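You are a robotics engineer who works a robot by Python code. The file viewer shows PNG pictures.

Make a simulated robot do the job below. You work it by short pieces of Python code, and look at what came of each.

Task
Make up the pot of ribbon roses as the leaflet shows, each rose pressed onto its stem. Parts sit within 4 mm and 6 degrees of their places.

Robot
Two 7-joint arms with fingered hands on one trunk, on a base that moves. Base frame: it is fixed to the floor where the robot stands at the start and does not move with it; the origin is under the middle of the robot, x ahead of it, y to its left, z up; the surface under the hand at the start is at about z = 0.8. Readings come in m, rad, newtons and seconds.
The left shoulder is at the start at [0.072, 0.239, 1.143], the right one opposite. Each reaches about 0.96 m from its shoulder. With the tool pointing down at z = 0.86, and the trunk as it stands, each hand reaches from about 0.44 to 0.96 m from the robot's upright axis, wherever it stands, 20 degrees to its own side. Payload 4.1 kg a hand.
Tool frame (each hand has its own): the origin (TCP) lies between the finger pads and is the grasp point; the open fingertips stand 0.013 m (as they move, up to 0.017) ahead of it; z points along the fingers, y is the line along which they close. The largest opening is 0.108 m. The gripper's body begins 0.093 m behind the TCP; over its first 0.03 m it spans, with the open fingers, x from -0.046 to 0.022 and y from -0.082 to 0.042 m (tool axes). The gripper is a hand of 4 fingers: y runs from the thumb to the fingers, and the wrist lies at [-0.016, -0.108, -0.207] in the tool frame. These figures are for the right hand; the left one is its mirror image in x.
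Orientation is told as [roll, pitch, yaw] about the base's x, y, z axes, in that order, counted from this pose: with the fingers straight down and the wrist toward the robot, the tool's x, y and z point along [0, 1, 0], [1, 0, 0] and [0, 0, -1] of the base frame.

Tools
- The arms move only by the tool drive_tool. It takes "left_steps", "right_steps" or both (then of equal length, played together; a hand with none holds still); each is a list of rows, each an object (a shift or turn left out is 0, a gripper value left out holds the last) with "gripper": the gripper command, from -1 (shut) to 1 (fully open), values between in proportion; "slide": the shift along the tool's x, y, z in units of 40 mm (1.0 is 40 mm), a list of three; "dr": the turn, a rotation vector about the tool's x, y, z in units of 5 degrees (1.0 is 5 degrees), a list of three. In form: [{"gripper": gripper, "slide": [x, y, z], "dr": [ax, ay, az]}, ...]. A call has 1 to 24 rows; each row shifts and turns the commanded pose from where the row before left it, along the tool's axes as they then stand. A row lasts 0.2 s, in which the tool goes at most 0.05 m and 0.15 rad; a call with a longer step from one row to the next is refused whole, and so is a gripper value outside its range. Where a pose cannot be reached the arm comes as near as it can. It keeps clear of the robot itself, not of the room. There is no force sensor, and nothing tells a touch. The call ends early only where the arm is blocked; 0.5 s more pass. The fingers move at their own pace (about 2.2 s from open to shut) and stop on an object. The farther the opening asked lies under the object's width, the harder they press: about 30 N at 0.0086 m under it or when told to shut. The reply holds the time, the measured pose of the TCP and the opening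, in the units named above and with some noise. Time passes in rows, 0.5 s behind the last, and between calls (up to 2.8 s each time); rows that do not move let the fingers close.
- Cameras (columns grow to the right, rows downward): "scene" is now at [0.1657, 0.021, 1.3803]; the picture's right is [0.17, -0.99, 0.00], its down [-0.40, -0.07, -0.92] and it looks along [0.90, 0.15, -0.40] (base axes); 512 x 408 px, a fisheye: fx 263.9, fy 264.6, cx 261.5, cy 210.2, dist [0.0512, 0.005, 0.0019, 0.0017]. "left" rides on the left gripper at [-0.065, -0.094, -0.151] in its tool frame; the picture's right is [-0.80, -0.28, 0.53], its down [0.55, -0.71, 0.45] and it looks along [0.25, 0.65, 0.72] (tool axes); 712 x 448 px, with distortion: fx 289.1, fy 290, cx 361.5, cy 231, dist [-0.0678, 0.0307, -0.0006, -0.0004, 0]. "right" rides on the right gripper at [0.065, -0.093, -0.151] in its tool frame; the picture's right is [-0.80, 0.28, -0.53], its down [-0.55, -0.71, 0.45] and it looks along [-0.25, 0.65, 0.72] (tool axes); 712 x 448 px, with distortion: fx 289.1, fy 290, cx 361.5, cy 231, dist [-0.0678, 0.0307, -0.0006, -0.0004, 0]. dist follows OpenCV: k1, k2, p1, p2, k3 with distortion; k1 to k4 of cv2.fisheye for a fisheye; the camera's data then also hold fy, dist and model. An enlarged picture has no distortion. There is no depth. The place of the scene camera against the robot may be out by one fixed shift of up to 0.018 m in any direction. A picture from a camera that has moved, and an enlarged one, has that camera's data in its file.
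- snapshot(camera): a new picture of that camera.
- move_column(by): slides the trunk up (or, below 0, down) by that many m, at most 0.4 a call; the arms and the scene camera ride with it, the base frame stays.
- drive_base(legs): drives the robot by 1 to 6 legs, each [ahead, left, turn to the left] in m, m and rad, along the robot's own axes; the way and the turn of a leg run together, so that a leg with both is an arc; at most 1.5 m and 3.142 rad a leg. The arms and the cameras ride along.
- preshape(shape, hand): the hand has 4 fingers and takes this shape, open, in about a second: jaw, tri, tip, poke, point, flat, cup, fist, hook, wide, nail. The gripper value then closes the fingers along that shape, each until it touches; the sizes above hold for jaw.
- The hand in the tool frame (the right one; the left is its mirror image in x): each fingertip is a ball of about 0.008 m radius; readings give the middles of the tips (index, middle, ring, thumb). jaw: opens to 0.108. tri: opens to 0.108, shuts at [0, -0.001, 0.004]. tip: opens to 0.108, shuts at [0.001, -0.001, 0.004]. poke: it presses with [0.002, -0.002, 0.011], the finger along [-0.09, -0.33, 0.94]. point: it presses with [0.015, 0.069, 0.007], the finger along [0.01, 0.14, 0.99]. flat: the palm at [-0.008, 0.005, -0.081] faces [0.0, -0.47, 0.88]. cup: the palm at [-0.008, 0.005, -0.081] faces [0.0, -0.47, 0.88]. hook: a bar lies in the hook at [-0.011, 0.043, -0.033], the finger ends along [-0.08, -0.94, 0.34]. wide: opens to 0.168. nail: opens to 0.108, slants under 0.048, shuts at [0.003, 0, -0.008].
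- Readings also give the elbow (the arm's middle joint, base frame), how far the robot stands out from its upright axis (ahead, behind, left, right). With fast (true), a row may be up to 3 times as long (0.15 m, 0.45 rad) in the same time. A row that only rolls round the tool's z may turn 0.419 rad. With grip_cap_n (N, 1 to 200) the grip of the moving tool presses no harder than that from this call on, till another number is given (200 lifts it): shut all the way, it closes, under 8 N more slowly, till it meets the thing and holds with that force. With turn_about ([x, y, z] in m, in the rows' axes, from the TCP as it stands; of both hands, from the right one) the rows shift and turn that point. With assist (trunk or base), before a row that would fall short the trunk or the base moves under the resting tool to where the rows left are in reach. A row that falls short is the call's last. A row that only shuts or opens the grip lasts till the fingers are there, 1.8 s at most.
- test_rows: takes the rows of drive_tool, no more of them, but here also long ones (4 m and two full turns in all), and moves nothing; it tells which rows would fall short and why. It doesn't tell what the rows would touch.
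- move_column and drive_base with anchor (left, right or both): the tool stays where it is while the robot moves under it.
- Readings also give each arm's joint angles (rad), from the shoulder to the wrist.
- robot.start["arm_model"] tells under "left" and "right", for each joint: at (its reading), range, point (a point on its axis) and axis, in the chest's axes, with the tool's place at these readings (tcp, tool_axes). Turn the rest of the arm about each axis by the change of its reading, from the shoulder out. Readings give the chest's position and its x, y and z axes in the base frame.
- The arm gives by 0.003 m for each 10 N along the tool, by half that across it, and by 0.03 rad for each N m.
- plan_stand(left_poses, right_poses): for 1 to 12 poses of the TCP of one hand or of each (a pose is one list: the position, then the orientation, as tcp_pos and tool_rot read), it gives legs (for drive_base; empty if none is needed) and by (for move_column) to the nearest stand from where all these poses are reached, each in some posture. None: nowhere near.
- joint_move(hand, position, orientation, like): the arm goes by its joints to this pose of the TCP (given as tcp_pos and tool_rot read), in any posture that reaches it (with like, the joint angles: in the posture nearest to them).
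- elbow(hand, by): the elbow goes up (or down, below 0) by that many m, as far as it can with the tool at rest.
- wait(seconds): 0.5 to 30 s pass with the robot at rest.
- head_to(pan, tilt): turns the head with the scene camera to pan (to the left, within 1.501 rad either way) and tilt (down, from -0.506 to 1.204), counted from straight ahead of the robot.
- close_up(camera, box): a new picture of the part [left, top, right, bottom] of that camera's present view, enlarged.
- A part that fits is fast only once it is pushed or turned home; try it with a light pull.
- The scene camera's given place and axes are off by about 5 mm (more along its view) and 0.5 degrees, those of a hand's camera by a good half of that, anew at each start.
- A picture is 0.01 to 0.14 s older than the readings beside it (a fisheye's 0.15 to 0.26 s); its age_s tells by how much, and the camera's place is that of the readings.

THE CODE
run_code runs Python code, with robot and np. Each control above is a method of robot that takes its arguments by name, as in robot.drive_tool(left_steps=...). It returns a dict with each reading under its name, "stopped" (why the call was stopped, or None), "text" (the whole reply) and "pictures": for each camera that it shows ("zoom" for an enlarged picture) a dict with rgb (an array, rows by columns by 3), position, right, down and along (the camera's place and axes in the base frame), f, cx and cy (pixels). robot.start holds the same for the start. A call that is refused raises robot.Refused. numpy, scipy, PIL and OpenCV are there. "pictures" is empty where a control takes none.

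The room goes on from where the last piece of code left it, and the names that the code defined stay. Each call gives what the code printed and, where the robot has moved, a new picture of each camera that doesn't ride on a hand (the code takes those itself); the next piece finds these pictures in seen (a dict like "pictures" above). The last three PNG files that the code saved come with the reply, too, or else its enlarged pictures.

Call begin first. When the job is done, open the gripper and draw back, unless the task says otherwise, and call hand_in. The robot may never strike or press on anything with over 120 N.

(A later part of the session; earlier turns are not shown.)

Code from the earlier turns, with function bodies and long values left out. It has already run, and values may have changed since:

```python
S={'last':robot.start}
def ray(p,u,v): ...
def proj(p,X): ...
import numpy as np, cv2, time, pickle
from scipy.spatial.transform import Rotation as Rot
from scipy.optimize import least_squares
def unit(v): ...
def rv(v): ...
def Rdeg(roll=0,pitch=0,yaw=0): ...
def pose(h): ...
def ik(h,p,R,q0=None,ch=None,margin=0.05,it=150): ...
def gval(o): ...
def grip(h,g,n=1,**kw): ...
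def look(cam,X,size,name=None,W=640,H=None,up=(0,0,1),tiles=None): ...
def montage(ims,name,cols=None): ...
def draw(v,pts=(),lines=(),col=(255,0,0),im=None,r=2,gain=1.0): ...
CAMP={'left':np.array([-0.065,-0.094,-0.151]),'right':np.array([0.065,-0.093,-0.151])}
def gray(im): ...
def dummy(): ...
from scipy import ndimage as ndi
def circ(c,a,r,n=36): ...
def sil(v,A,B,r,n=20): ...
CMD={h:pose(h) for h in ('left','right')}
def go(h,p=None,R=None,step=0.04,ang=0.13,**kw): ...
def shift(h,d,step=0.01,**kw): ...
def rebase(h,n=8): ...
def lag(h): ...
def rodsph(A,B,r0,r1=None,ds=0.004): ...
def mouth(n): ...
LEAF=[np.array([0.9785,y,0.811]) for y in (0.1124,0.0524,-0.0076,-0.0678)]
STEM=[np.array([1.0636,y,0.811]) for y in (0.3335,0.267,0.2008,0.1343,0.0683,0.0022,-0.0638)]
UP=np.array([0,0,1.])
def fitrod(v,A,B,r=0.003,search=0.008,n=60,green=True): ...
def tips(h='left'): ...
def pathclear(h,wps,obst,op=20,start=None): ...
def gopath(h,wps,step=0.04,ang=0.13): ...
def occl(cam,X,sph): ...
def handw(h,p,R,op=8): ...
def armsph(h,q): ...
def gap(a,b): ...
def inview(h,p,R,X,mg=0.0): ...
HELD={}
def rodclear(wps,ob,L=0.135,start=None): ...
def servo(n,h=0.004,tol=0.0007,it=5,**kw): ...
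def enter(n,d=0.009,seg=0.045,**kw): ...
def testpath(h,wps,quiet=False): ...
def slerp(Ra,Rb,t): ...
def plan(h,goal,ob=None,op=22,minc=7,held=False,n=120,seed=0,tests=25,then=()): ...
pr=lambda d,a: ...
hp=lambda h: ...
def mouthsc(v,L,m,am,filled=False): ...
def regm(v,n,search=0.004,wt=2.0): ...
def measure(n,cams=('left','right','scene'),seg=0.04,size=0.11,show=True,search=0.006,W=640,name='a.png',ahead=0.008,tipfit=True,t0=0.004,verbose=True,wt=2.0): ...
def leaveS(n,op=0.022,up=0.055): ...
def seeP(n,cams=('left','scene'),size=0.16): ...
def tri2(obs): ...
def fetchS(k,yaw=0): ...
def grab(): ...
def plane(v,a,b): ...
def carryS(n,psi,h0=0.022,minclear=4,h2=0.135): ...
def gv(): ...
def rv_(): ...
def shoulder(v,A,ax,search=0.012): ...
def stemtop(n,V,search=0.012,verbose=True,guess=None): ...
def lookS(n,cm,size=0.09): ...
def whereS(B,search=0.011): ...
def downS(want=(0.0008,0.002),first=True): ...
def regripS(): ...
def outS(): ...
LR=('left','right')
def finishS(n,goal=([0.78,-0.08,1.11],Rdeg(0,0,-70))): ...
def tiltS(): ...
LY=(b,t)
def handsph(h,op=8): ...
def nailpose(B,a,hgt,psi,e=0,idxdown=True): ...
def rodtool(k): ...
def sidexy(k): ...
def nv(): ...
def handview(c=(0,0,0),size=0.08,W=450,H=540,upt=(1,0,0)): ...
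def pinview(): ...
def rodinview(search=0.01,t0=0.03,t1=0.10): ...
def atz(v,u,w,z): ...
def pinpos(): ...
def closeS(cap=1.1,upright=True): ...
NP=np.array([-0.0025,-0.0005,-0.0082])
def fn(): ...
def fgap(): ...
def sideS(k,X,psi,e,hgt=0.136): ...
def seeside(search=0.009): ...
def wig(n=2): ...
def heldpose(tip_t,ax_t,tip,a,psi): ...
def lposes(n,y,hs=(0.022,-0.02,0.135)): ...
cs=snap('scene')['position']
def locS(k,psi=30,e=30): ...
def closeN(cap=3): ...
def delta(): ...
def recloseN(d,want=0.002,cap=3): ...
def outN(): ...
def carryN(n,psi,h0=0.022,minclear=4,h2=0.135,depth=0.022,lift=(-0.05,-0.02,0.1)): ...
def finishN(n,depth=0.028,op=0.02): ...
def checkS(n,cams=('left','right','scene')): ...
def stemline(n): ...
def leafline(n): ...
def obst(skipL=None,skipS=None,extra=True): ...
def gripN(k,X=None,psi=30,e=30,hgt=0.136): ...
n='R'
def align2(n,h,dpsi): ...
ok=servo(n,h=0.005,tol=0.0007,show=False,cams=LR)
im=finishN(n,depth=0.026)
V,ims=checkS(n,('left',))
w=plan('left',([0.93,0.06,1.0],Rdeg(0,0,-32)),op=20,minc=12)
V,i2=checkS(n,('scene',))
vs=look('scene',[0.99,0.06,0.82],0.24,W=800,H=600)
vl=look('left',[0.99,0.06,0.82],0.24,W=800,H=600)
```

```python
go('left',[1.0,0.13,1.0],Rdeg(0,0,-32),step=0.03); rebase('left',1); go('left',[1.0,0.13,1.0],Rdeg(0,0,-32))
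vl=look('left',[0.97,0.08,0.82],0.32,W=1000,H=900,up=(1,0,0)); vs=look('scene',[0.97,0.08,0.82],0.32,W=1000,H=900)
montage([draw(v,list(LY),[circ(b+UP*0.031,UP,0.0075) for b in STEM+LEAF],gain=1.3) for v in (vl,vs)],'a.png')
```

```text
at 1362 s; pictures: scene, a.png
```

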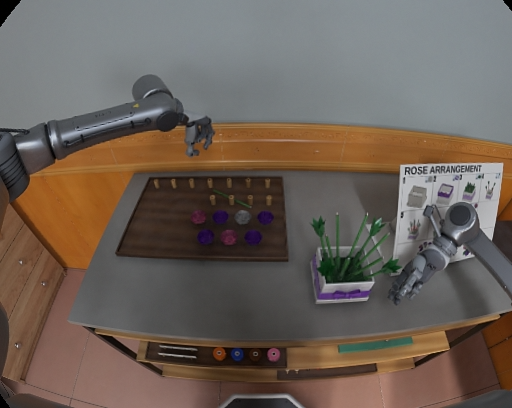

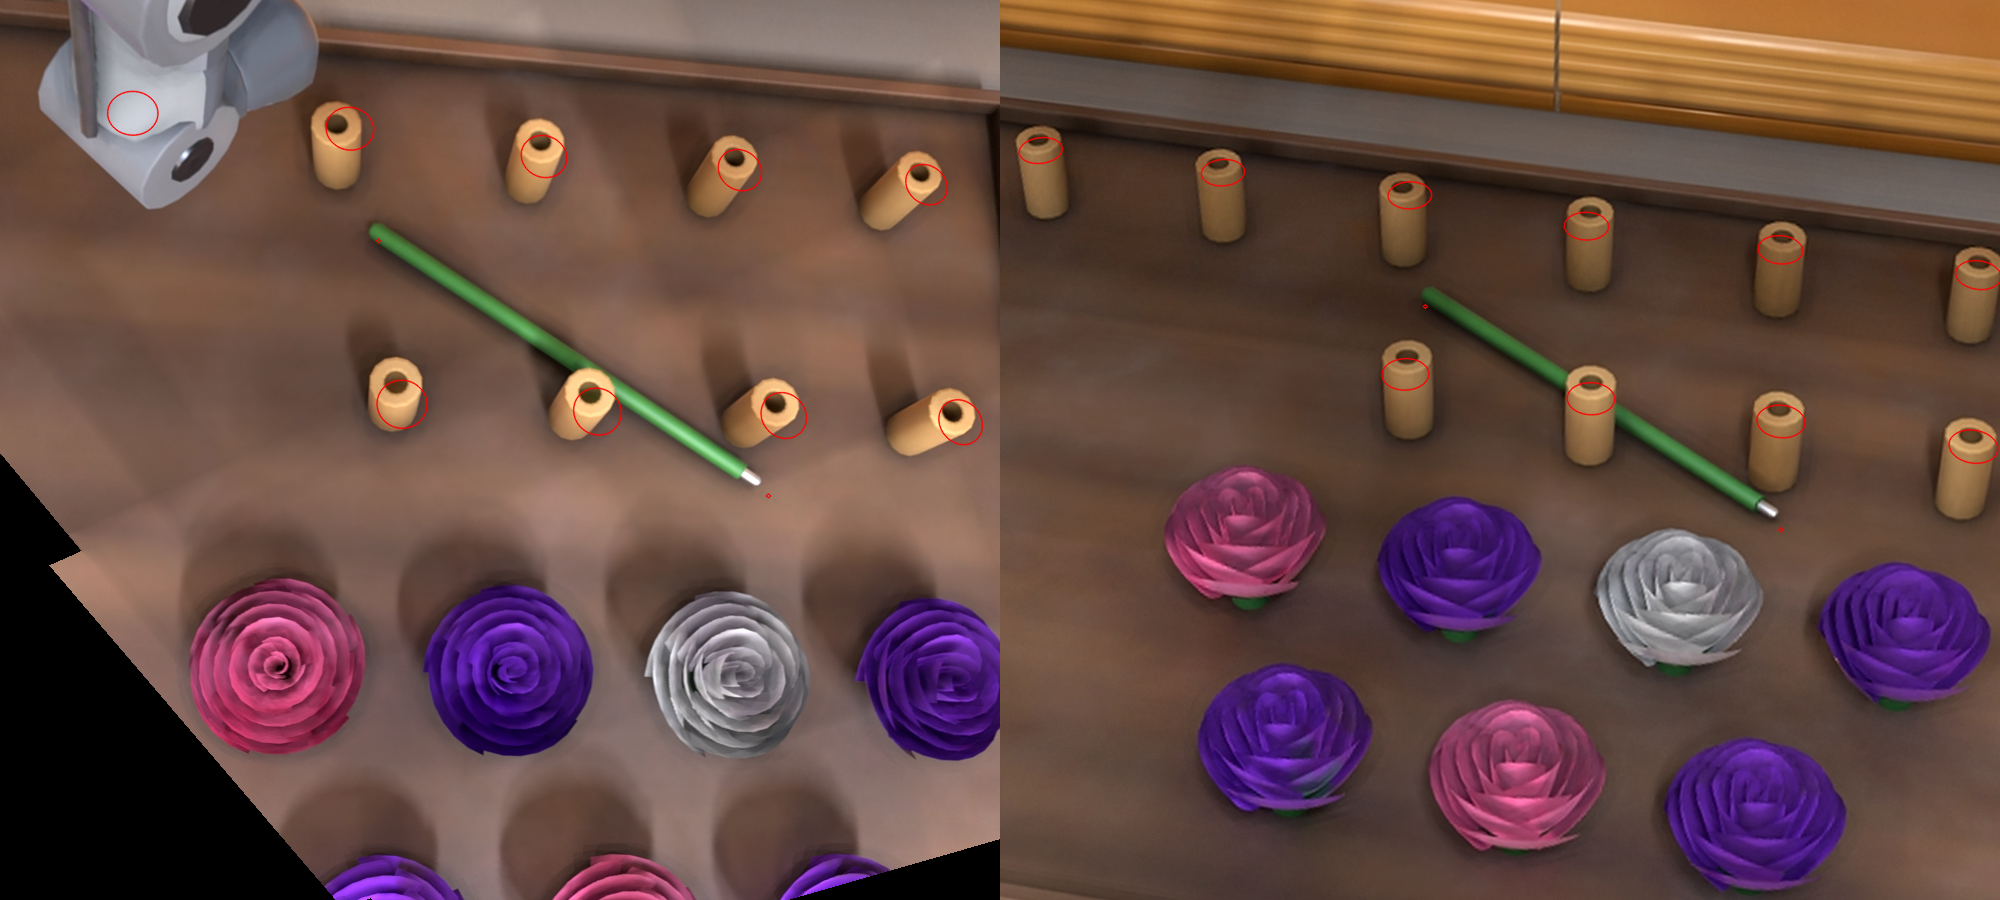

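```python
HS={3:((337,124),(1403,187)),4:((540,141),(1590,211)),5:((734,158),(1782,236)),6:((920,174),(1979,261))}
HL={0:((395,382),(1407,356)),1:((590,393),(1591,381)),2:((775,403),(1779,407)),3:((952,412),(1971,435))}
for nm,D,L in (('S',HS,STEM),('L',HL,LEAF)):
    for k,(a,b) in D.items():
        X,e=tri2([(vl,*a),(vs,b[0]-1000,b[1])]); Xl=atz(vl,*a,0.8395); print(nm,k,X.round(4),e,'left only',Xl[:2].round(4),((Xl-L[k])*1e3)[:2].round(1)); L[k]=np.r_[Xl[:2],0.8085]
for k,uv in ((1,(40,141)),(2,(220,164))): print(k,atz(vs,*uv,0.8405)-STEM[k])
for k in (0,1,2): STEM[k]=STEM[3]+(STEM[3]-STEM[6])/3*(3-k)
b=atz(vl,371,229,0.8115); t=atz(vl,759,483,0.8115); print(b,t,np.linalg.norm(b-t),tri2([(vl,371,229),(vs,426,291)]),tri2([(vl,759,483),(vs,776,515)])); LY=(b,t); EXTRA=[]
RO=[atz(vl,*uv,0.850) for uv in ((277,667),(509,671),(729,675),(940,680))]; print(RO)
ar=unit(t-b); yaw=np.degrees(np.arctan2(-ar[1],-ar[0]))-90; print('yaw',yaw)
hold=np.concatenate([rodsph(x,x+[0,0,0.027],0.0078) for x in LEAF+STEM]+[rodsph(np.r_[x[:2],0.835],np.r_[x[:2],0.84],0.025) for x in RO])
for lean in (0,15,30):
    s=''
    for sx in np.arange(0.02,0.146,0.005):
        R=Rdeg(0,0,yaw)@rv([0,np.radians(lean),0]); p=b+ar*sx+UP*0.007-R@NP; s+='%4d'%(gap(handw('left',p,R,14),hold)*1e3)
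    print(lean,R[:,2]@ar,s)
print('       ',''.join('%4d'%(x*1e3+.5) for x in np.arange(0.02,0.146,0.005))); dummy()
```

```text
S 3 [1.0687 0.1339 0.842 ] [0.9, 0.9] left only [1.0697 0.1347] [1.1 3.9]
S 4 [1.0686 0.0688 0.8411] [1.1, 1.1] left only [1.0689 0.0694] [5.3 1.1]
S 5 [1.0681 0.0031 0.8404] [1.3, 1.3] left only [1.0677 0.0039] [4.1 1.7]
S 6 [ 1.0673 -0.0629  0.8403] [1.4, 1.4] left only [ 1.0666 -0.0621] [3.6 1.8]
L 0 [0.9851 0.1139 0.8409] [0.8, 0.8] left only [0.9852 0.1145] [6.7 2.1]
L 1 [0.9842 0.054  0.841 ] [0.9, 0.9] left only [0.9842 0.0545] [5.7 2.1]
L 2 [ 0.9836 -0.0058  0.8405] [1.1, 1.1] left only [ 0.9833 -0.0052] [3.8 2.5]
L 3 [ 0.9832 -0.0659  0.8396] [1.0, 1.0] left only [ 0.9826 -0.065 ] [3.1 2.5]
1 [0.0037 0.0012 0.032 ]
2 [0.003  0.0017 0.032 ]
[1.0474 0.1228 0.8115] [ 0.9633 -0.0096  0.8115] 0.1567986224063151 (array([1.0458, 0.1217, 0.8162]), [1.2, 1.2]) (array([ 0.9633, -0.0094,  0.8136]), [0.7, 0.7])
[array([0.9004, 0.1449, 0.85  ]), array([0.8996, 0.0815, 0.85  ]), array([0.8988, 0.018 , 0.85  ]), array([ 0.8976, -0.0463,  0.85  ])]
yaw -32.43366543989295
0 0.0   -4  -8  -9  -8  -7  -8  -6  -3   0   4   5   0  -4  -8 -13 -14 -10  -5   0   4   5   0  -4  -9 -14 -14
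15 -0.25881904510252074   -9 -10  -8  -8  -7  -6  -3   0   2   7   5   0  -4  -9 -13 -14 -10  -5   0   4   5   0  -4  -8 -13 -14
30 -0.4999999999999999  -12  -9  -8  -8  -6  -5  -3   0   3   5   2   0  -4  -9 -13 -14 -10  -5   0   4   4   0  -4  -8 -13 -14
          20  25  30  35  40  45  50  55  60  65  70  75  80  85  90  95 100 105 110 115 120 125 130 135 140 145
at 1362 s; pictures: z.png
```

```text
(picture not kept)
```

```python
SX=0.1175; Rg=Rdeg(0,0,yaw)@rv([0,np.radians(20),0]); G=b+ar*SX; pg=G+UP*0.007-Rg@NP
rosesph=np.concatenate([rodsph(np.r_[x[:2],0.83],np.r_[x[:2],0.837],0.025) for x in RO+[np.array([0.823,0.114]),np.array([0.822,0.05]),np.array([0.821,-0.014])]])
grip('left',gval(0.016),n=2,grip_cap_n=2.5)
print(testpath('left',[(pg+UP*0.06,Rg),(pg,Rg)]), [round(gap(handw('left',pg+UP*h,Rg,16),np.r_[hold,rosesph])*1e3) for h in (0,0.01,0.02,0.035)])
gopath('left',[(pg+UP*0.08,Rg),(pg+UP*0.04,Rg)],step=0.02); rebase('left',1); go('left',pg+UP*0.038,Rg); rebase('left',2)
def lyview():
    v=look('left',G,0.13,W=700,H=600,up=unit(np.cross(UP,ar))); vs=look('scene',G+UP*0.01,0.13,W=700,H=600); T=tips()[[0,3]]
    return [draw(x,list(LY)+list(T),[circ(c+UP*0.031,UP,0.0075) for c in LEAF]+[[q,np.r_[q[:2],0.8085]] for q in T],gain=1.3) for x in (v,vs)]
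montage(lyview(),'a.png'); print(lag('left'),fn())
```

```text
True [7, 7, 7, 13]
[-0.6 -0.2 -0.2] [[-1.3, 15.2, -6.9], [-1.0, -16.5, -9.0]]
at 1366 s; pictures: scene, a.png
```

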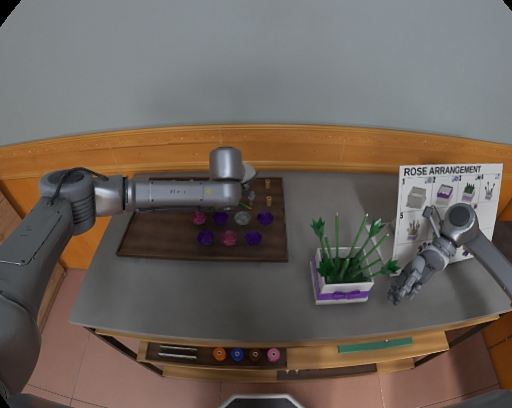

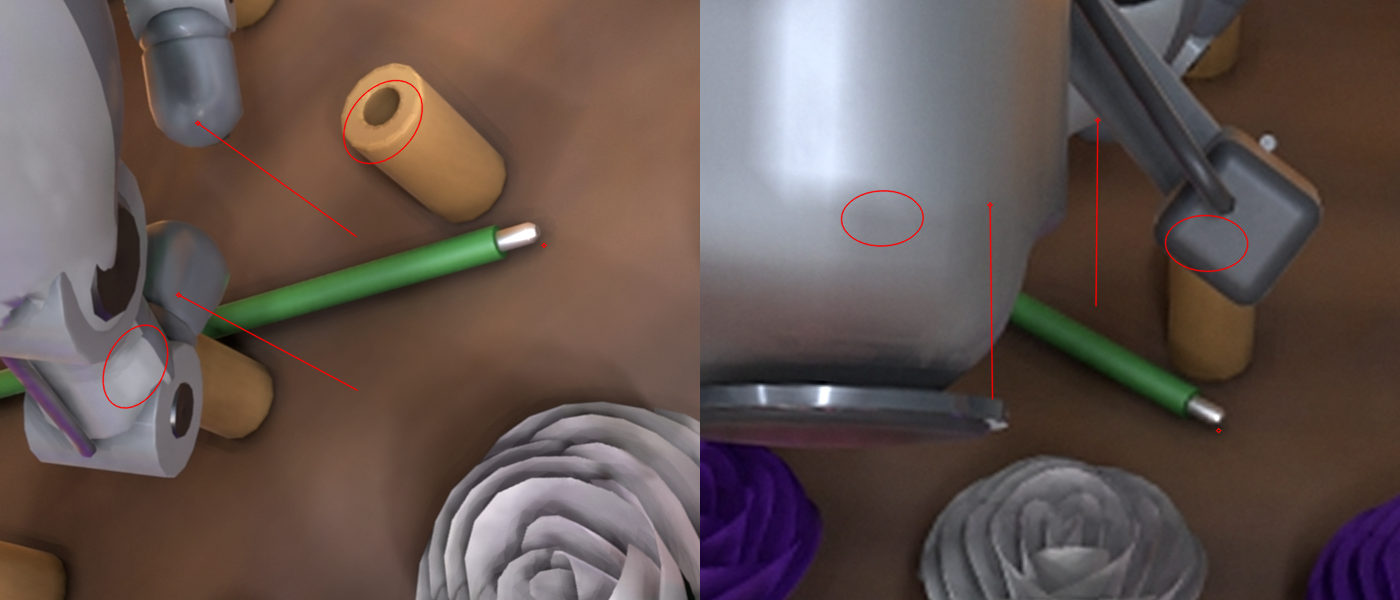

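```python
v=look('left',G,0.13,W=700,H=600,up=unit(np.cross(UP,ar))); vs=look('scene',G+UP*0.01,0.13,W=700,H=600)
def fitoff(obs,prior=0.004):
    def res(d):
        r=[d/prior]
        for v,X,uv,sg in obs: r.append((proj(v,X+d)[0]-uv)*np.linalg.norm(X-v['position'])/v['f']/sg)
        return np.concatenate(r)
    s=least_squares(res,np.zeros(3),x_scale=1e-3); return s.x,s.fun[3:].round(1)
d,r_=fitoff([(v,LEAF[2]+UP*0.031,(381,105),0.0005),(v,t,(540,233),0.0005),(vs,t,(524,417),0.002)]); print(d*1e3,r_)
b=b+d; t=t+d; G=G+d; LY=(b,t); pg=pg+d
for k in range(4): LEAF[k]=LEAF[k]+d
go('left',pg+UP*0.036,Rg); go('left',pg+UP*0.018,Rg,step=0.006); i0=lyview()[0]; print(lag('left'),fn()); rebase('left',3)
montage([i0],'a.png')
```

```text
[ 1.5415 -1.3053  1.1224] [-0.6  0.6  0.5 -0.6  0.2  0.3]
[0.5 0.8 2.4] [[-1.3, 15.2, -6.9], [-1.0, -16.5, -9.0]]
at 1368 s; pictures: scene, a.png
```

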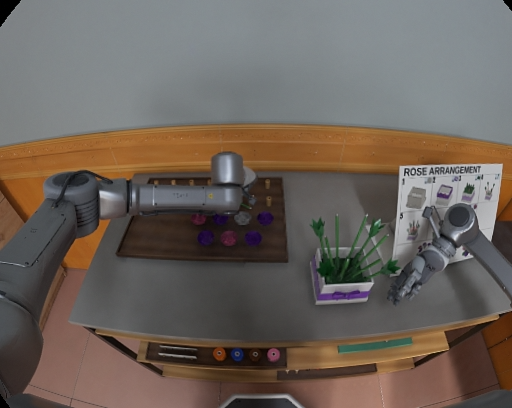

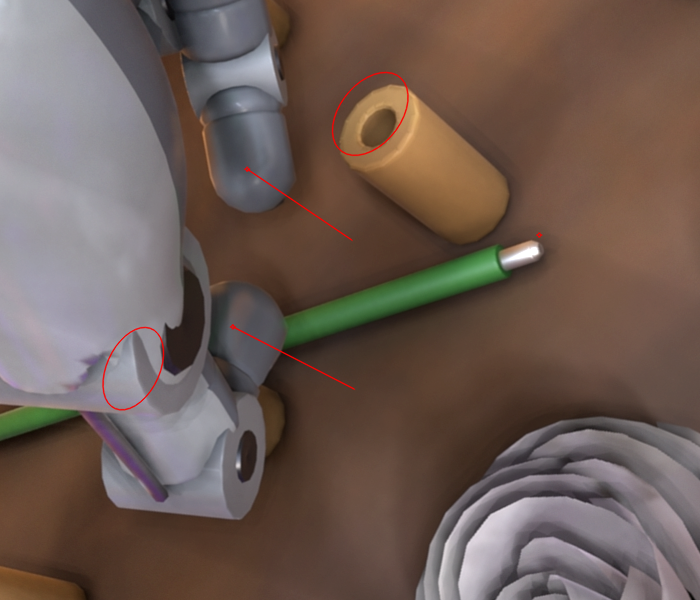

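```python
b=b-d*0.7; t=t-d*0.7; G=G-d*0.7; LY=(b,t); pg=pg-d*0.7
for k in range(4): LEAF[k]=LEAF[k]-d*0.7
def hv(): return draw(handview((0,0,0.0),0.07,W=420,H=480,upt=(0,1,0))[0],[],gain=1.4)
ims=[]
for h in (0.010,0.005,0.003):
    go('left',pg+UP*h,Rg,step=0.004); print(h,lag('left'),fn()); ims.append(hv())
montage(ims+[lyview()[0][60:540,140:560]],'a.png')
```

```text
0.01 [ 0.5 -0.2 -0.5] [[-1.3, 15.2, -6.9], [-1.0, -16.5, -9.0]]
0.005 [-0.7  0.5  0. ] [[-1.3, 15.2, -6.9], [-1.0, -16.5, -9.0]]
0.003 [ 0.6  0.7 -0.3] [[-1.3, 15.2, -6.9], [-1.0, -16.5, -9.0]]
at 1370 s; pictures: scene, a.png
```

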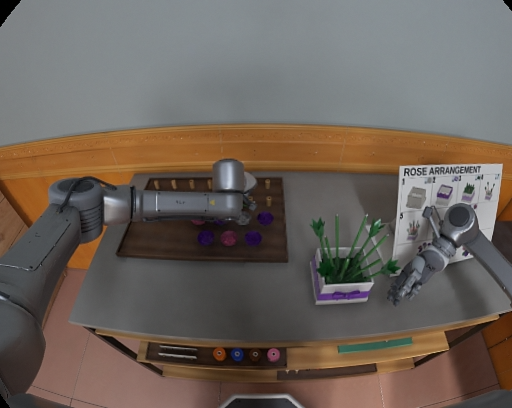

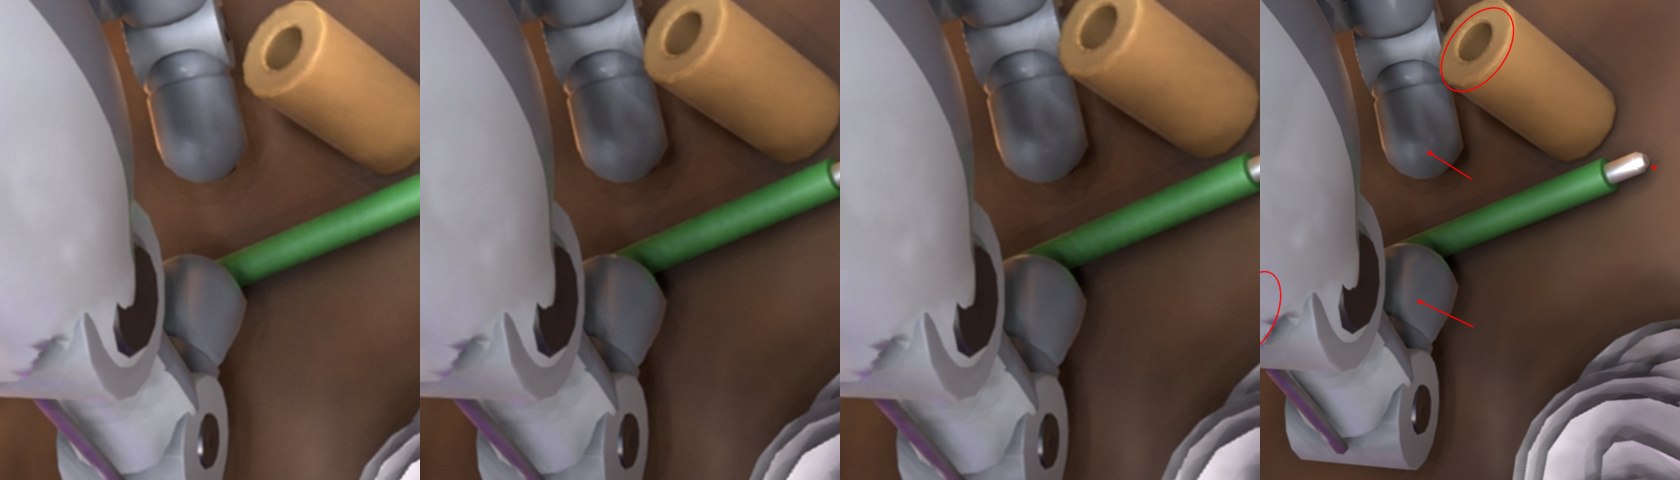

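```python
f0=np.array(fn()); ims=[]; base=gray(hv()) 
for h in (0.002,0.001,0.0,-0.001,-0.002,-0.003):
    go('left',pg+UP*h,Rg,step=0.002); f=np.array(fn()); im=hv(); ims.append(im)
    v,p,R=handview((0,0,0),0.07,W=420,H=480,upt=(0,1,0)); A=p+R@(Rg.T@(G-pg)); a_,b_,q,s=fitrod(v,A+R@(Rg.T@ar)*0.008,A+R@(Rg.T@ar)*0.028,search=0.006)
    print(h,lag('left'),fn(),'stem seen at %.2f'%(((a_+b_)/2-A)@s*1e3))
    if np.abs(f-f0).max()>0.5: break
montage(ims[-4:],'a.png')
```

```text
0.002 [-1.  -0.9  0.7] [[-1.3, 15.2, -6.9], [-1.0, -16.5, -9.0]] stem seen at -1.50
0.001 [ 0.2 -0.5  0.6] [[-1.3, 15.2, -6.9], [-1.0, -16.5, -9.0]] stem seen at -0.40
0.0 [ 1.3 -0.8  1.4] [[-1.3, 15.2, -6.9], [-1.0, -16.5, -9.0]] stem seen at 0.20
-0.001 [ 1.2 -0.9  2.4] [[-1.3, 15.2, -6.9], [-1.0, -16.5, -9.0]] stem seen at 0.20
-0.002 [ 1.  -0.3  0.1] [[-1.3, 15.2, -6.9], [-1.0, -16.5, -9.0]] stem seen at 0.40
-0.003 [1.1 0.1 0.9] [[-2.5, 16.0, -8.1], [-1.0, -16.5, -9.0]] stem seen at 0.70
at 1373 s; pictures: scene, a.png
```

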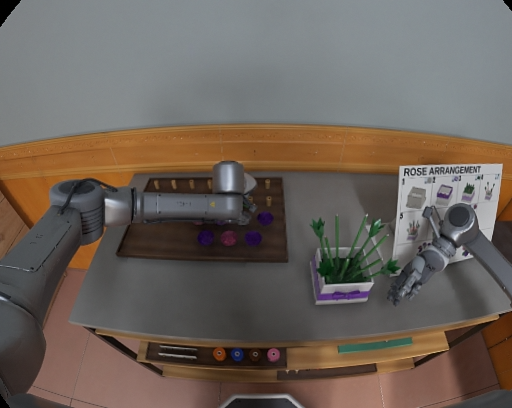

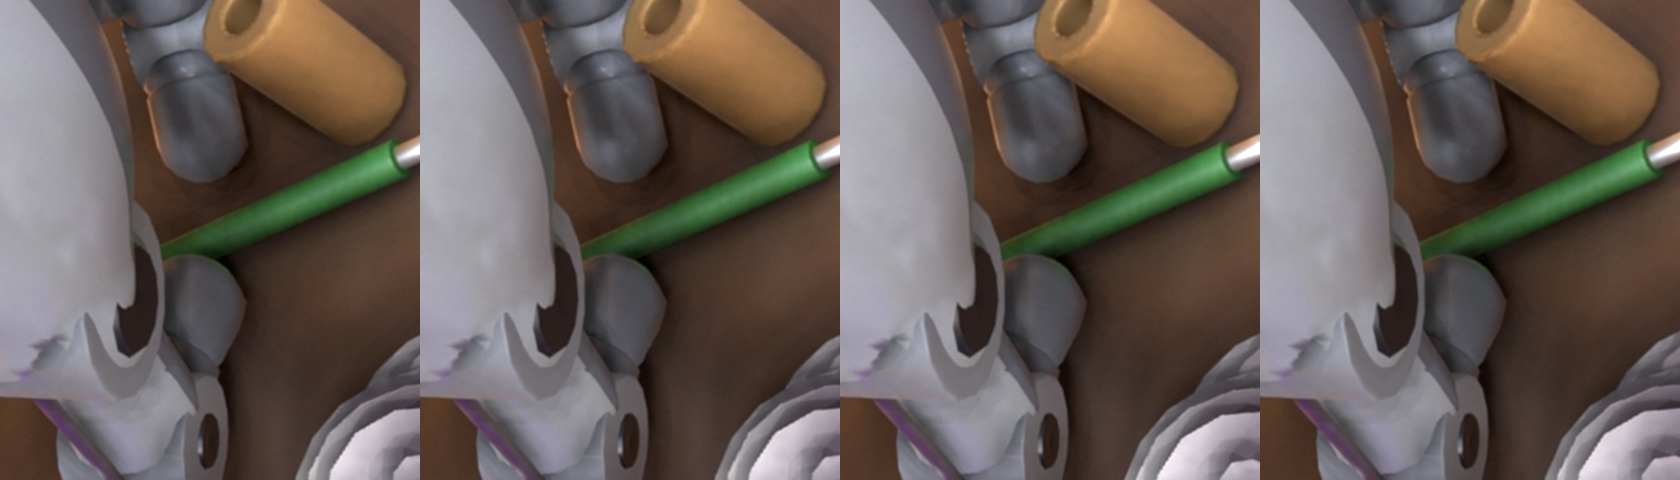

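```python
go('left',pg-UP*0.002,Rg,step=0.002)
axt=Rg.T@ar; u=unit(np.cross([0,1,0],axt)); u*=np.sign(u[2]); HELD.update(kind='S',ax=axt,tip=NP+u*0.0065-axt*SX,hgt=SX); print(HELD['tip'],axt)
ob=np.r_[hold,rosesph]
for k in (1,2,3):
  for ps in (-90,-80,-70,-60,-50):
    H=STEM[k]+UP*0.031; pre=heldpose(HELD['tip'],axt,H+UP*0.02,UP,ps); fin=heldpose(HELD['tip'],axt,H-UP*0.025,UP,ps)
    up1=(pg+UP*0.06,Rg); mid=((up1[0]+pre[0])/2+UP*0.03,slerp(Rg,pre[1],0.5)); wps=[up1,mid,pre]
    cl=pre[0]+pre[1]@CAMP['left']; dd=H-cl; ql,e=ik('left',*pre); LS=np.concatenate([handw('left',*pre),armsph('left',ql)])
    print(k,ps,testpath('left',wps+[fin],quiet=True),pathclear('left',[mid,pre,fin],ob,8,start=up1),rodclear([mid,pre],ob,start=up1),'los %.0f'%np.degrees(np.arctan2(dd[1],dd[0])),'view',inview('left',*pre,H,0.02),'own %.0f'%(occl(cl,H+UP*0.02,handw('left',*pre)[:-12])*1e3),'scene %.0f'%(occl(cs,H,LS)*1e3),'turn %.0f'%np.degrees(Rot.from_matrix(Rg.T@pre[1]).magnitude()))
dummy()
```

```text
[ 0.1057 -0.0005  0.0381] [-0.9397 -0.     -0.342 ]
1 -90 False [34, 26, 26] [26, 12] los -52 view True own 7 scene 83 turn 94
1 -80 True [34, 32, 32] [28, 12] los -42 view True own 7 scene 81 turn 98
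1 -70 True [34, 39, 39] [30, 12] los -32 view True own 7 scene 79 turn 101
1 -60 True [34, 47, 47] [32, 12] los -22 view True own 7 scene 77 turn 106
1 -50 True [33, 55, 55] [32, 12] los -12 view True own 7 scene 77 turn 110
2 -90 True [34, 27, 27] [30, 11] los -52 view True own 7 scene 80 turn 94
2 -80 True [34, 33, 33] [31, 11] los -42 view True own 7 scene 78 turn 98
2 -70 True [34, 40, 40] [31, 11] los -32 view True own 7 scene 76 turn 101
2 -60 True [34, 48, 48] [32, 12] los -22 view True own 7 scene 75 turn 106
2 -50 True [34, 56, 56] [33, 12] los -12 view True own 7 scene 75 turn 110
3 -90 True [35, 28, 28] [28, 12] los -52 view True own 7 scene 78 turn 94
3 -80 True [35, 34, 34] [30, 12] los -42 view True own 7 scene 75 turn 98
3 -70 True [35, 41, 41] [31, 12] los -32 view True own 7 scene 74 turn 101
3 -60 True [35, 49, 49] [32, 12] los -22 view True own 7 scene 74 turn 106
3 -50 True [34, 57, 57] [33, 12] los -12 view True own 7 scene 71 turn 110
at 1373 s; pictures: scene, z.png
```

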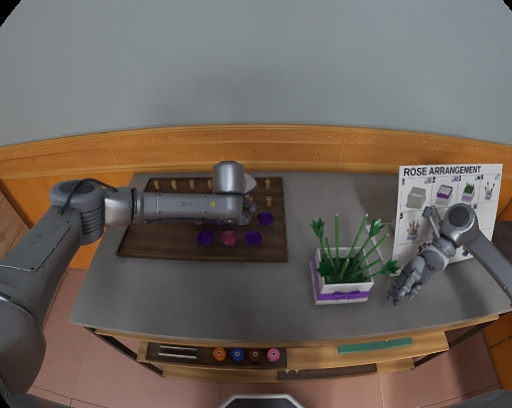

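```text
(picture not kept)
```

```python
src='''
_mouth=globals().get('_mouth',mouth); _regm=globals().get('_regm',regm)
def mouth(n): return (HOLD,UP) if n=='H' else _mouth(n)
def regm(v,n,search=0.004,wt=2.0):
    if n!='H': return _regm(v,n,search,wt)
    g=np.log(cv2.GaussianBlur(v['rgb'].astype(np.float32),(0,0),0.7)+8)[...,0]; m=HOLD; c=proj(v,m)[0]; sc_=v['f']/np.linalg.norm(m-v['position'])
    P=[proj(v,circ(m,UP,r,24)[:-1]) for r in (0.003,0.0048,0.0068,0.0085)]; si,so=[np.concatenate([proj(v,x) for x in sil(v,m-UP*0.002,m-UP*0.028,r,10)]) for r in (0.0068,0.0085)]
    I=lambda P,D: ndi.map_coordinates(g,[(P[None,:,1]+D[:,1:2]),(P[None,:,0]+D[:,0:1])],order=1,mode='nearest')
    sc=lambda D:np.tanh(2*(I(P[1],D)-I(P[0],D))).mean(1)+np.tanh(2*(I(P[2],D)-I(P[3],D))).mean(1)+np.tanh(2*(I(si,D)-I(so,D))).mean(1)
    s=0.007*sc_; t=np.arange(-s,s+1,1.0); D=np.array(np.meshgrid(t,t)).reshape(2,-1).T; b=D[sc(D).argmax()]
    t=np.arange(-1.5,1.6,0.15); D=b+np.array(np.meshgrid(t,t)).reshape(2,-1).T; q=sc(D); j=q.argmax()
    return c+D[j],float(q[j]),D[j]/sc_*1000
'''
open('lib16.py','a').write(src); exec(src)
HOLD=STEM[3]+UP*0.031
grip('left',-1,n=3,grip_cap_n=3); print('closed',fgap(),fn()); i0=hv()
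shift('left',[0,0,0.018],step=0.006); print('lifted',fgap(),fn(),S['last']['time']); i1=hv()
p,R=pose('left'); v=look('left',p+R@(HELD['tip']+HELD['ax']*0.08),0.2,W=700,H=480,up=R[:,1]); A=p+R@HELD['tip']
montage([i0,i1,draw(v,[A,A+R@HELD['ax']*0.157]+list(LY),gain=1.3)],'a.png')
```

```text
closed 15.6 [[-4.3, 6.0, -6.5], [-2.9, -9.5, -7.7]]
lifted 12.9 [[-3.3, 5.5, -7.6], [-1.5, -7.2, -8.8]] 1376.1
at 1376 s; pictures: scene
```

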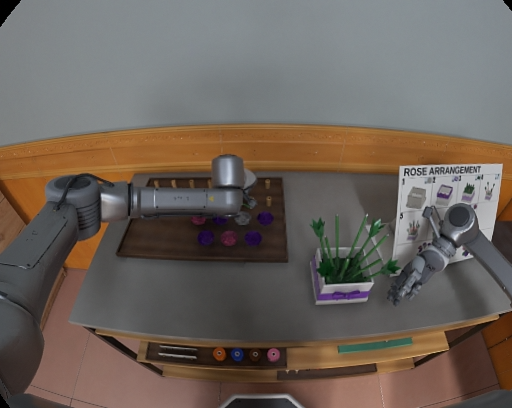

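View /workdir/runs/start0/a.png

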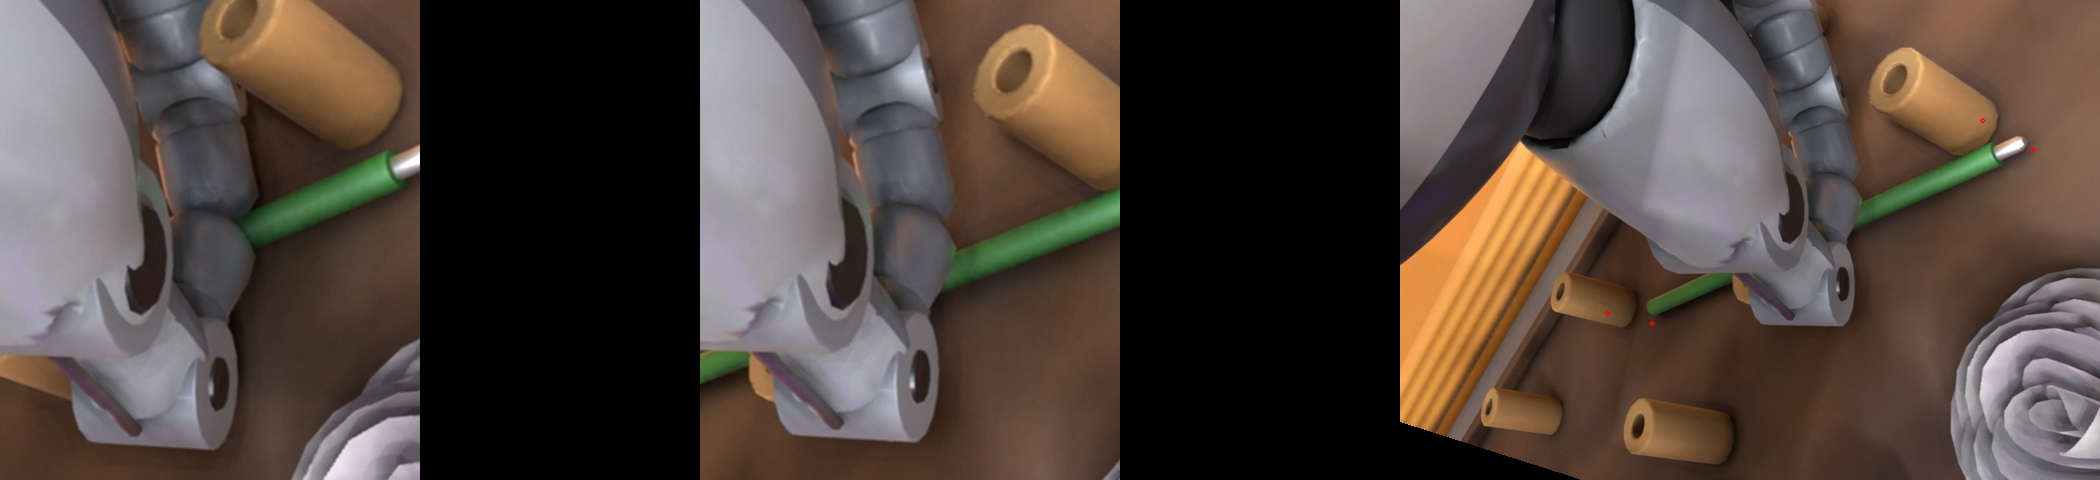

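```python
grip('left',gval(0.016),n=2); shift('left',[0,0,0.022],step=0.008)
Rg=Rdeg(0,0,yaw); pg=G+UP*0.0065-Rg@NP
go('left',pg+UP*0.04,Rg,step=0.01,ang=0.08); rebase('left',1); go('left',pg+UP*0.03,Rg,step=0.006); rebase('left',2); go('left',pg+UP*0.012,Rg,step=0.006); rebase('left',3)
def stemseen():
    v,p,R=handview((0,0,0),0.07,W=420,H=480,upt=(0,1,0)); A=p+R@(Rg.T@(G-pg)); a_,b_,q,s=fitrod(v,A+R@(Rg.T@ar)*0.012,A+R@(Rg.T@ar)*0.028,search=0.008); return ((a_+b_)/2-A)@s*1e3,draw(v,[],gain=1.4)
ims=[]
for h in (0.005,0.003,0.002,0.001,0.0,-0.001,-0.002):
    go('left',pg+UP*h,Rg,step=0.003); o,im=stemseen(); ims.append(im); print(h,lag('left'),fn(),'stem seen at %.2f'%o)
montage(ims[::2],'a.png')
```

```text
0.005 [0.9 0.1 0.2] [[-2.3, 15.6, -8.5], [-1.4, -16.6, -9.5]] stem seen at -1.29
0.003 [ 1.5 -0.6 -1.1] [[-2.3, 15.6, -8.5], [-1.4, -16.6, -9.5]] stem seen at 0.24
0.002 [ 0.8 -0.5  0.8] [[-2.3, 15.6, -8.5], [-1.4, -16.6, -9.5]] stem seen at 1.33
0.001 [ 0.6 -0.3  0.4] [[-2.3, 15.6, -8.5], [-1.4, -16.6, -9.5]] stem seen at 1.80
0.0 [-0.2 -1.   0.1] [[-2.3, 15.6, -8.5], [-1.4, -16.6, -9.5]] stem seen at 1.84
-0.001 [ 1.8 -0.7  0.3] [[-2.3, 15.6, -8.5], [-1.4, -16.6, -9.5]] stem seen at 2.30
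-0.002 [ 1.8 -0.7  1.3] [[-2.3, 15.6, -8.5], [-1.4, -16.6, -9.5]] stem seen at 2.29
at 1385 s; pictures: scene, a.png
```

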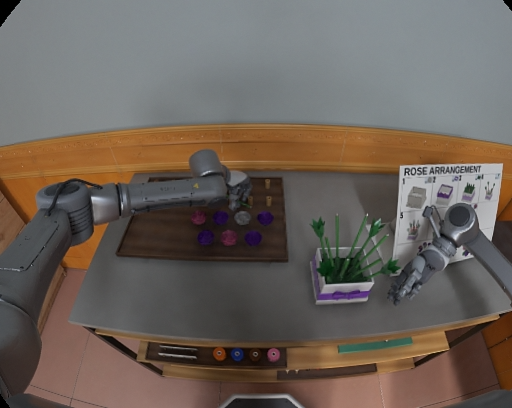

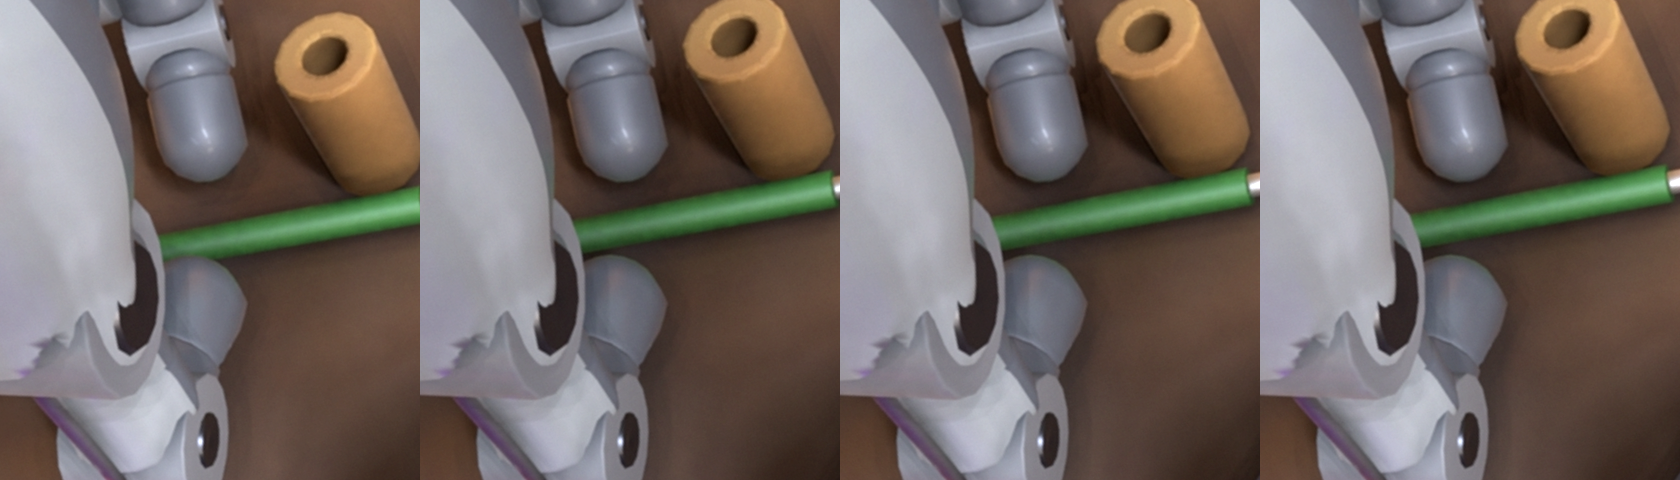

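```python
go('left',pg+UP*0.003,Rg,step=0.003); pg=pg+Rg[:,1]*0.002; G=G+Rg[:,1]*0.002
go('left',pg+UP*0.003,Rg,step=0.003); go('left',pg-UP*0.0015,Rg,step=0.002); o,i0=stemseen(); print(o)
grip('left',-1,n=1,grip_cap_n=5); print('closed',fgap(),fn()); i1=hv()
shift('left',[0,0,0.016],step=0.008); print('lifted',fgap(),fn(),S['last']['time']); i2=hv()
axt=Rg.T@ar; HELD.update(kind='S',ax=axt,tip=NP+np.array([0,0,0.0065])-axt*SX,hgt=SX)
p,R=pose('left'); v=look('left',p+R@(HELD['tip']+HELD['ax']*0.08),0.2,W=420,H=480,up=R[:,1]); A=p+R@HELD['tip']
montage([i0,i1,i2,draw(v,[A,A+R@HELD['ax']*0.157]+list(LY),gain=1.3)],'a.png')
```

```text
0.8000000000000579
closed 15.2 [[-3.0, 7.4, -7.0], [-2.3, -7.7, -8.7]]
lifted 15.2 [[-3.0, 7.4, -7.0], [-2.3, -7.7, -8.7]] 1389.9
at 1390 s; pictures: scene, a.png
```

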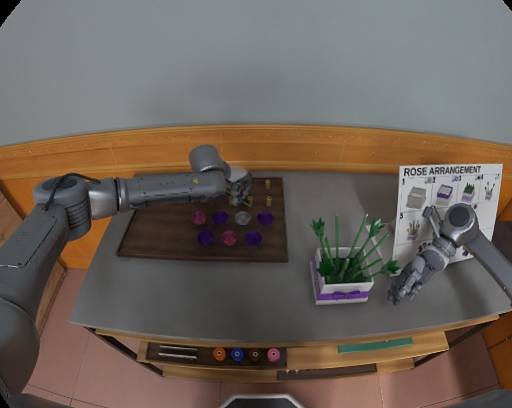

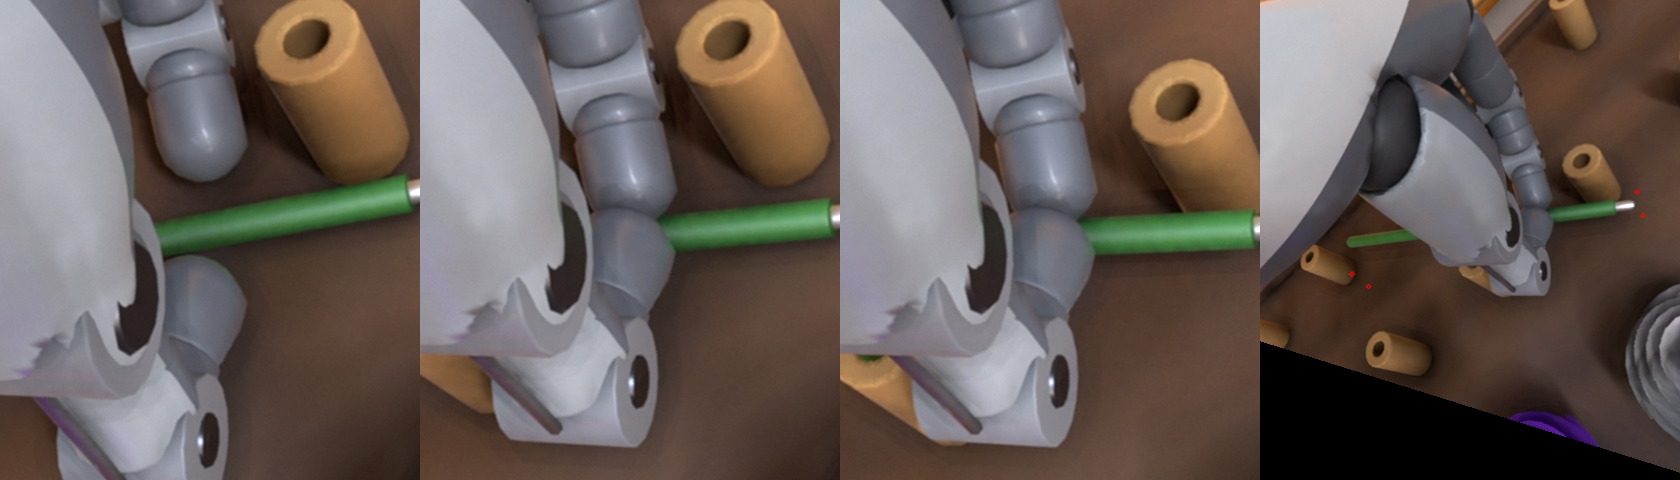

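```python
shift('left',[0,0,0.034],step=0.01); print(fgap(),fn(),S['last']['time'])
p,R=pose('left'); c=p+R@(HELD['tip']+HELD['ax']*0.08); vl=look('left',c,0.2,W=900,H=500,up=R[:,1]); vs=look('scene',c,0.2,W=900,H=500)
montage([draw(v,[],gain=1.3) for v in (vl,vs)],'a.png',1)
```

```text
15.2 [[-3.0, 7.4, -7.0], [-2.3, -7.7, -8.7]] 1391.2
at 1391 s; pictures: scene, a.png
```

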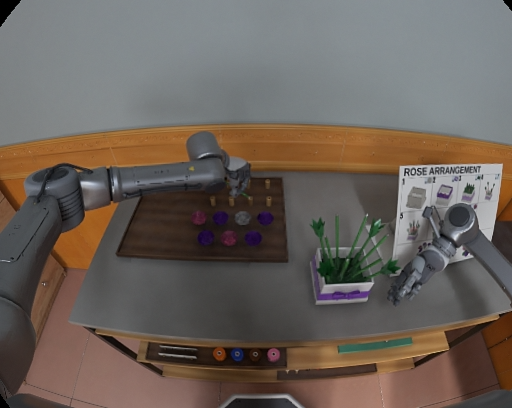

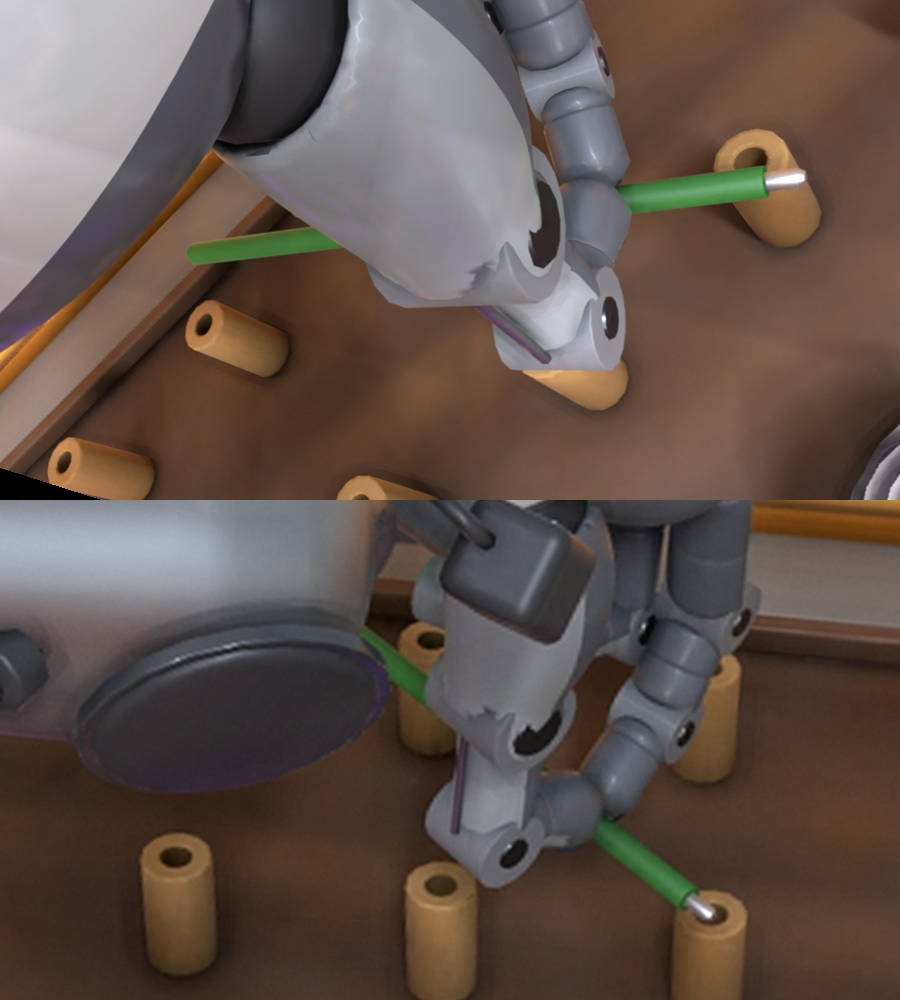

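```python
pock=p+R@np.array([-0.0025,-0.0003,-0.0017])
def res(x):
    A,B=x[:3],x[3:]; a=unit(B-A); f=lambda v,X,uv,sg:(proj(v,X)[0]-uv)*np.linalg.norm(X-v['position'])/v['f']/sg
    o,dd=ray(vs,366,135); nn=unit(np.cross(dd,a)); q=pock-A
    return np.r_[f(vl,A,(188,254),0.0004),f(vl,B,(805,178),0.0004),f(vs,B,(717,416),0.002),(A-o)@nn/0.002,(np.linalg.norm(B-A)-0.157)/0.0005,(q-(q@a)*a)/0.001]
A=p+R@HELD['tip']; s_=least_squares(res,np.r_[A,A+R@HELD['ax']*0.157],x_scale=1e-3); A,B=s_.x[:3],s_.x[3:]; print(s_.fun.round(1))
HELD.update(tip=R.T@(A-p),ax=R.T@unit(B-A)); print(HELD['tip'],HELD['ax'])
ob=np.r_[hold,rosesph]; H=HOLD
for ps in (-80,-70,-60):
    pre=heldpose(HELD['tip'],HELD['ax'],H+UP*0.018,UP,ps); fin=heldpose(HELD['tip'],HELD['ax'],H-UP*0.02,UP,ps); p0=CMD['left']
    mid=((p0[0]+pre[0])/2+UP*0.045,slerp(p0[1],pre[1],0.5)); wps=[mid,pre]; c=pathclear('left',wps+[fin],ob,8); c2=rodclear(wps,ob); ok=testpath('left',wps+[fin]); print(ps,ok,c,c2)
    if ok and min(c+c2)>=8: break
else: raise RuntimeError('no path')
gopath('left',wps,step=0.025,ang=0.14); rebase('left',1); print(S['last']['time'],fgap(),fn())
LS_=('left','scene'); V=measure('H',cams=LS_,search=0.014,seg=0.04)
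```

```text
[-0.1 -0.1  0.2 -0.2 -1.3  0.1  1.3 -0.  -0.2  0.2 -0.1]
[ 0.1147  0.0172 -0.0078] [-0.9882 -0.1448  0.0507]
-80 True [24, 35, 35] [23, 11]
1395.1 15.2 [[-3.0, 7.4, -7.0], [-2.3, -7.7, -8.7]]
   ['left 1.51 [-1.6 -1.5]', 'scene 2.33 [ 1.2 -1.5]']
   left score 1.22 off -0.3 -0.3
   scene score 1.32 off 8.4 5.8
   tip [(1.8, 0.73), (1.7, 0.64)]
tip above mouth 21.2 mm, sideways [-6.   6.5  0. ] |8.91| tilt 4.2
at 1395 s; pictures: scene, a.png
```

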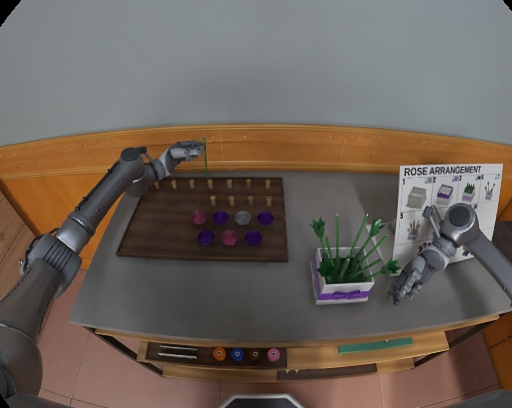

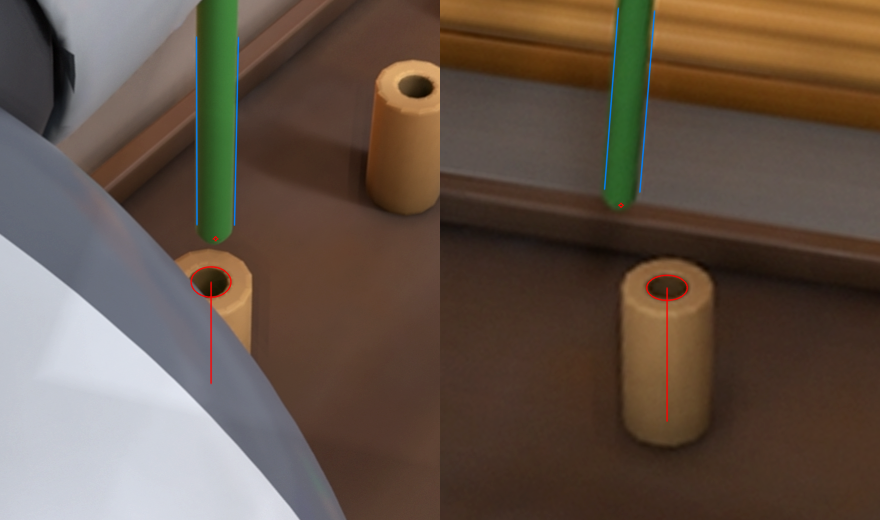

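```python
ok=servo('H',h=0.006,tol=0.0011,show=False,cams=LS_); ims=list(HELD['ims']); print(fgap())
if ok:
    shift('left',-UP*(HELD['h']+0.012)-HELD['lat']*0.7,step=0.003); measure('H',cams=LS_,tipfit=False,t0=0.017,seg=0.05,search=0.005,verbose=False,show=False); ims+=HELD['ims']
montage(ims,'a.png'); print(ok,fgap(),fn())
```

```text
tip above mouth 5.8 mm, sideways [0.3 0.4 0. ] |0.54| tilt 0.6 ['left 1.66 [-2.3  0.4]', 'scene 2.22 [ 1.2 -1.4]']
15.2
tip above mouth -12.2 mm, sideways [-3.4  3.   0. ] |4.53| tilt 2.2 ['left 1.62 [-3.4 -0.2]', 'scene 1.79 [ 1.  -1.3]']
True 16.7 [[-3.0, 7.4, -7.0], [-2.4, -9.2, -9.0]]
at 1398 s; pictures: scene, a.png
```

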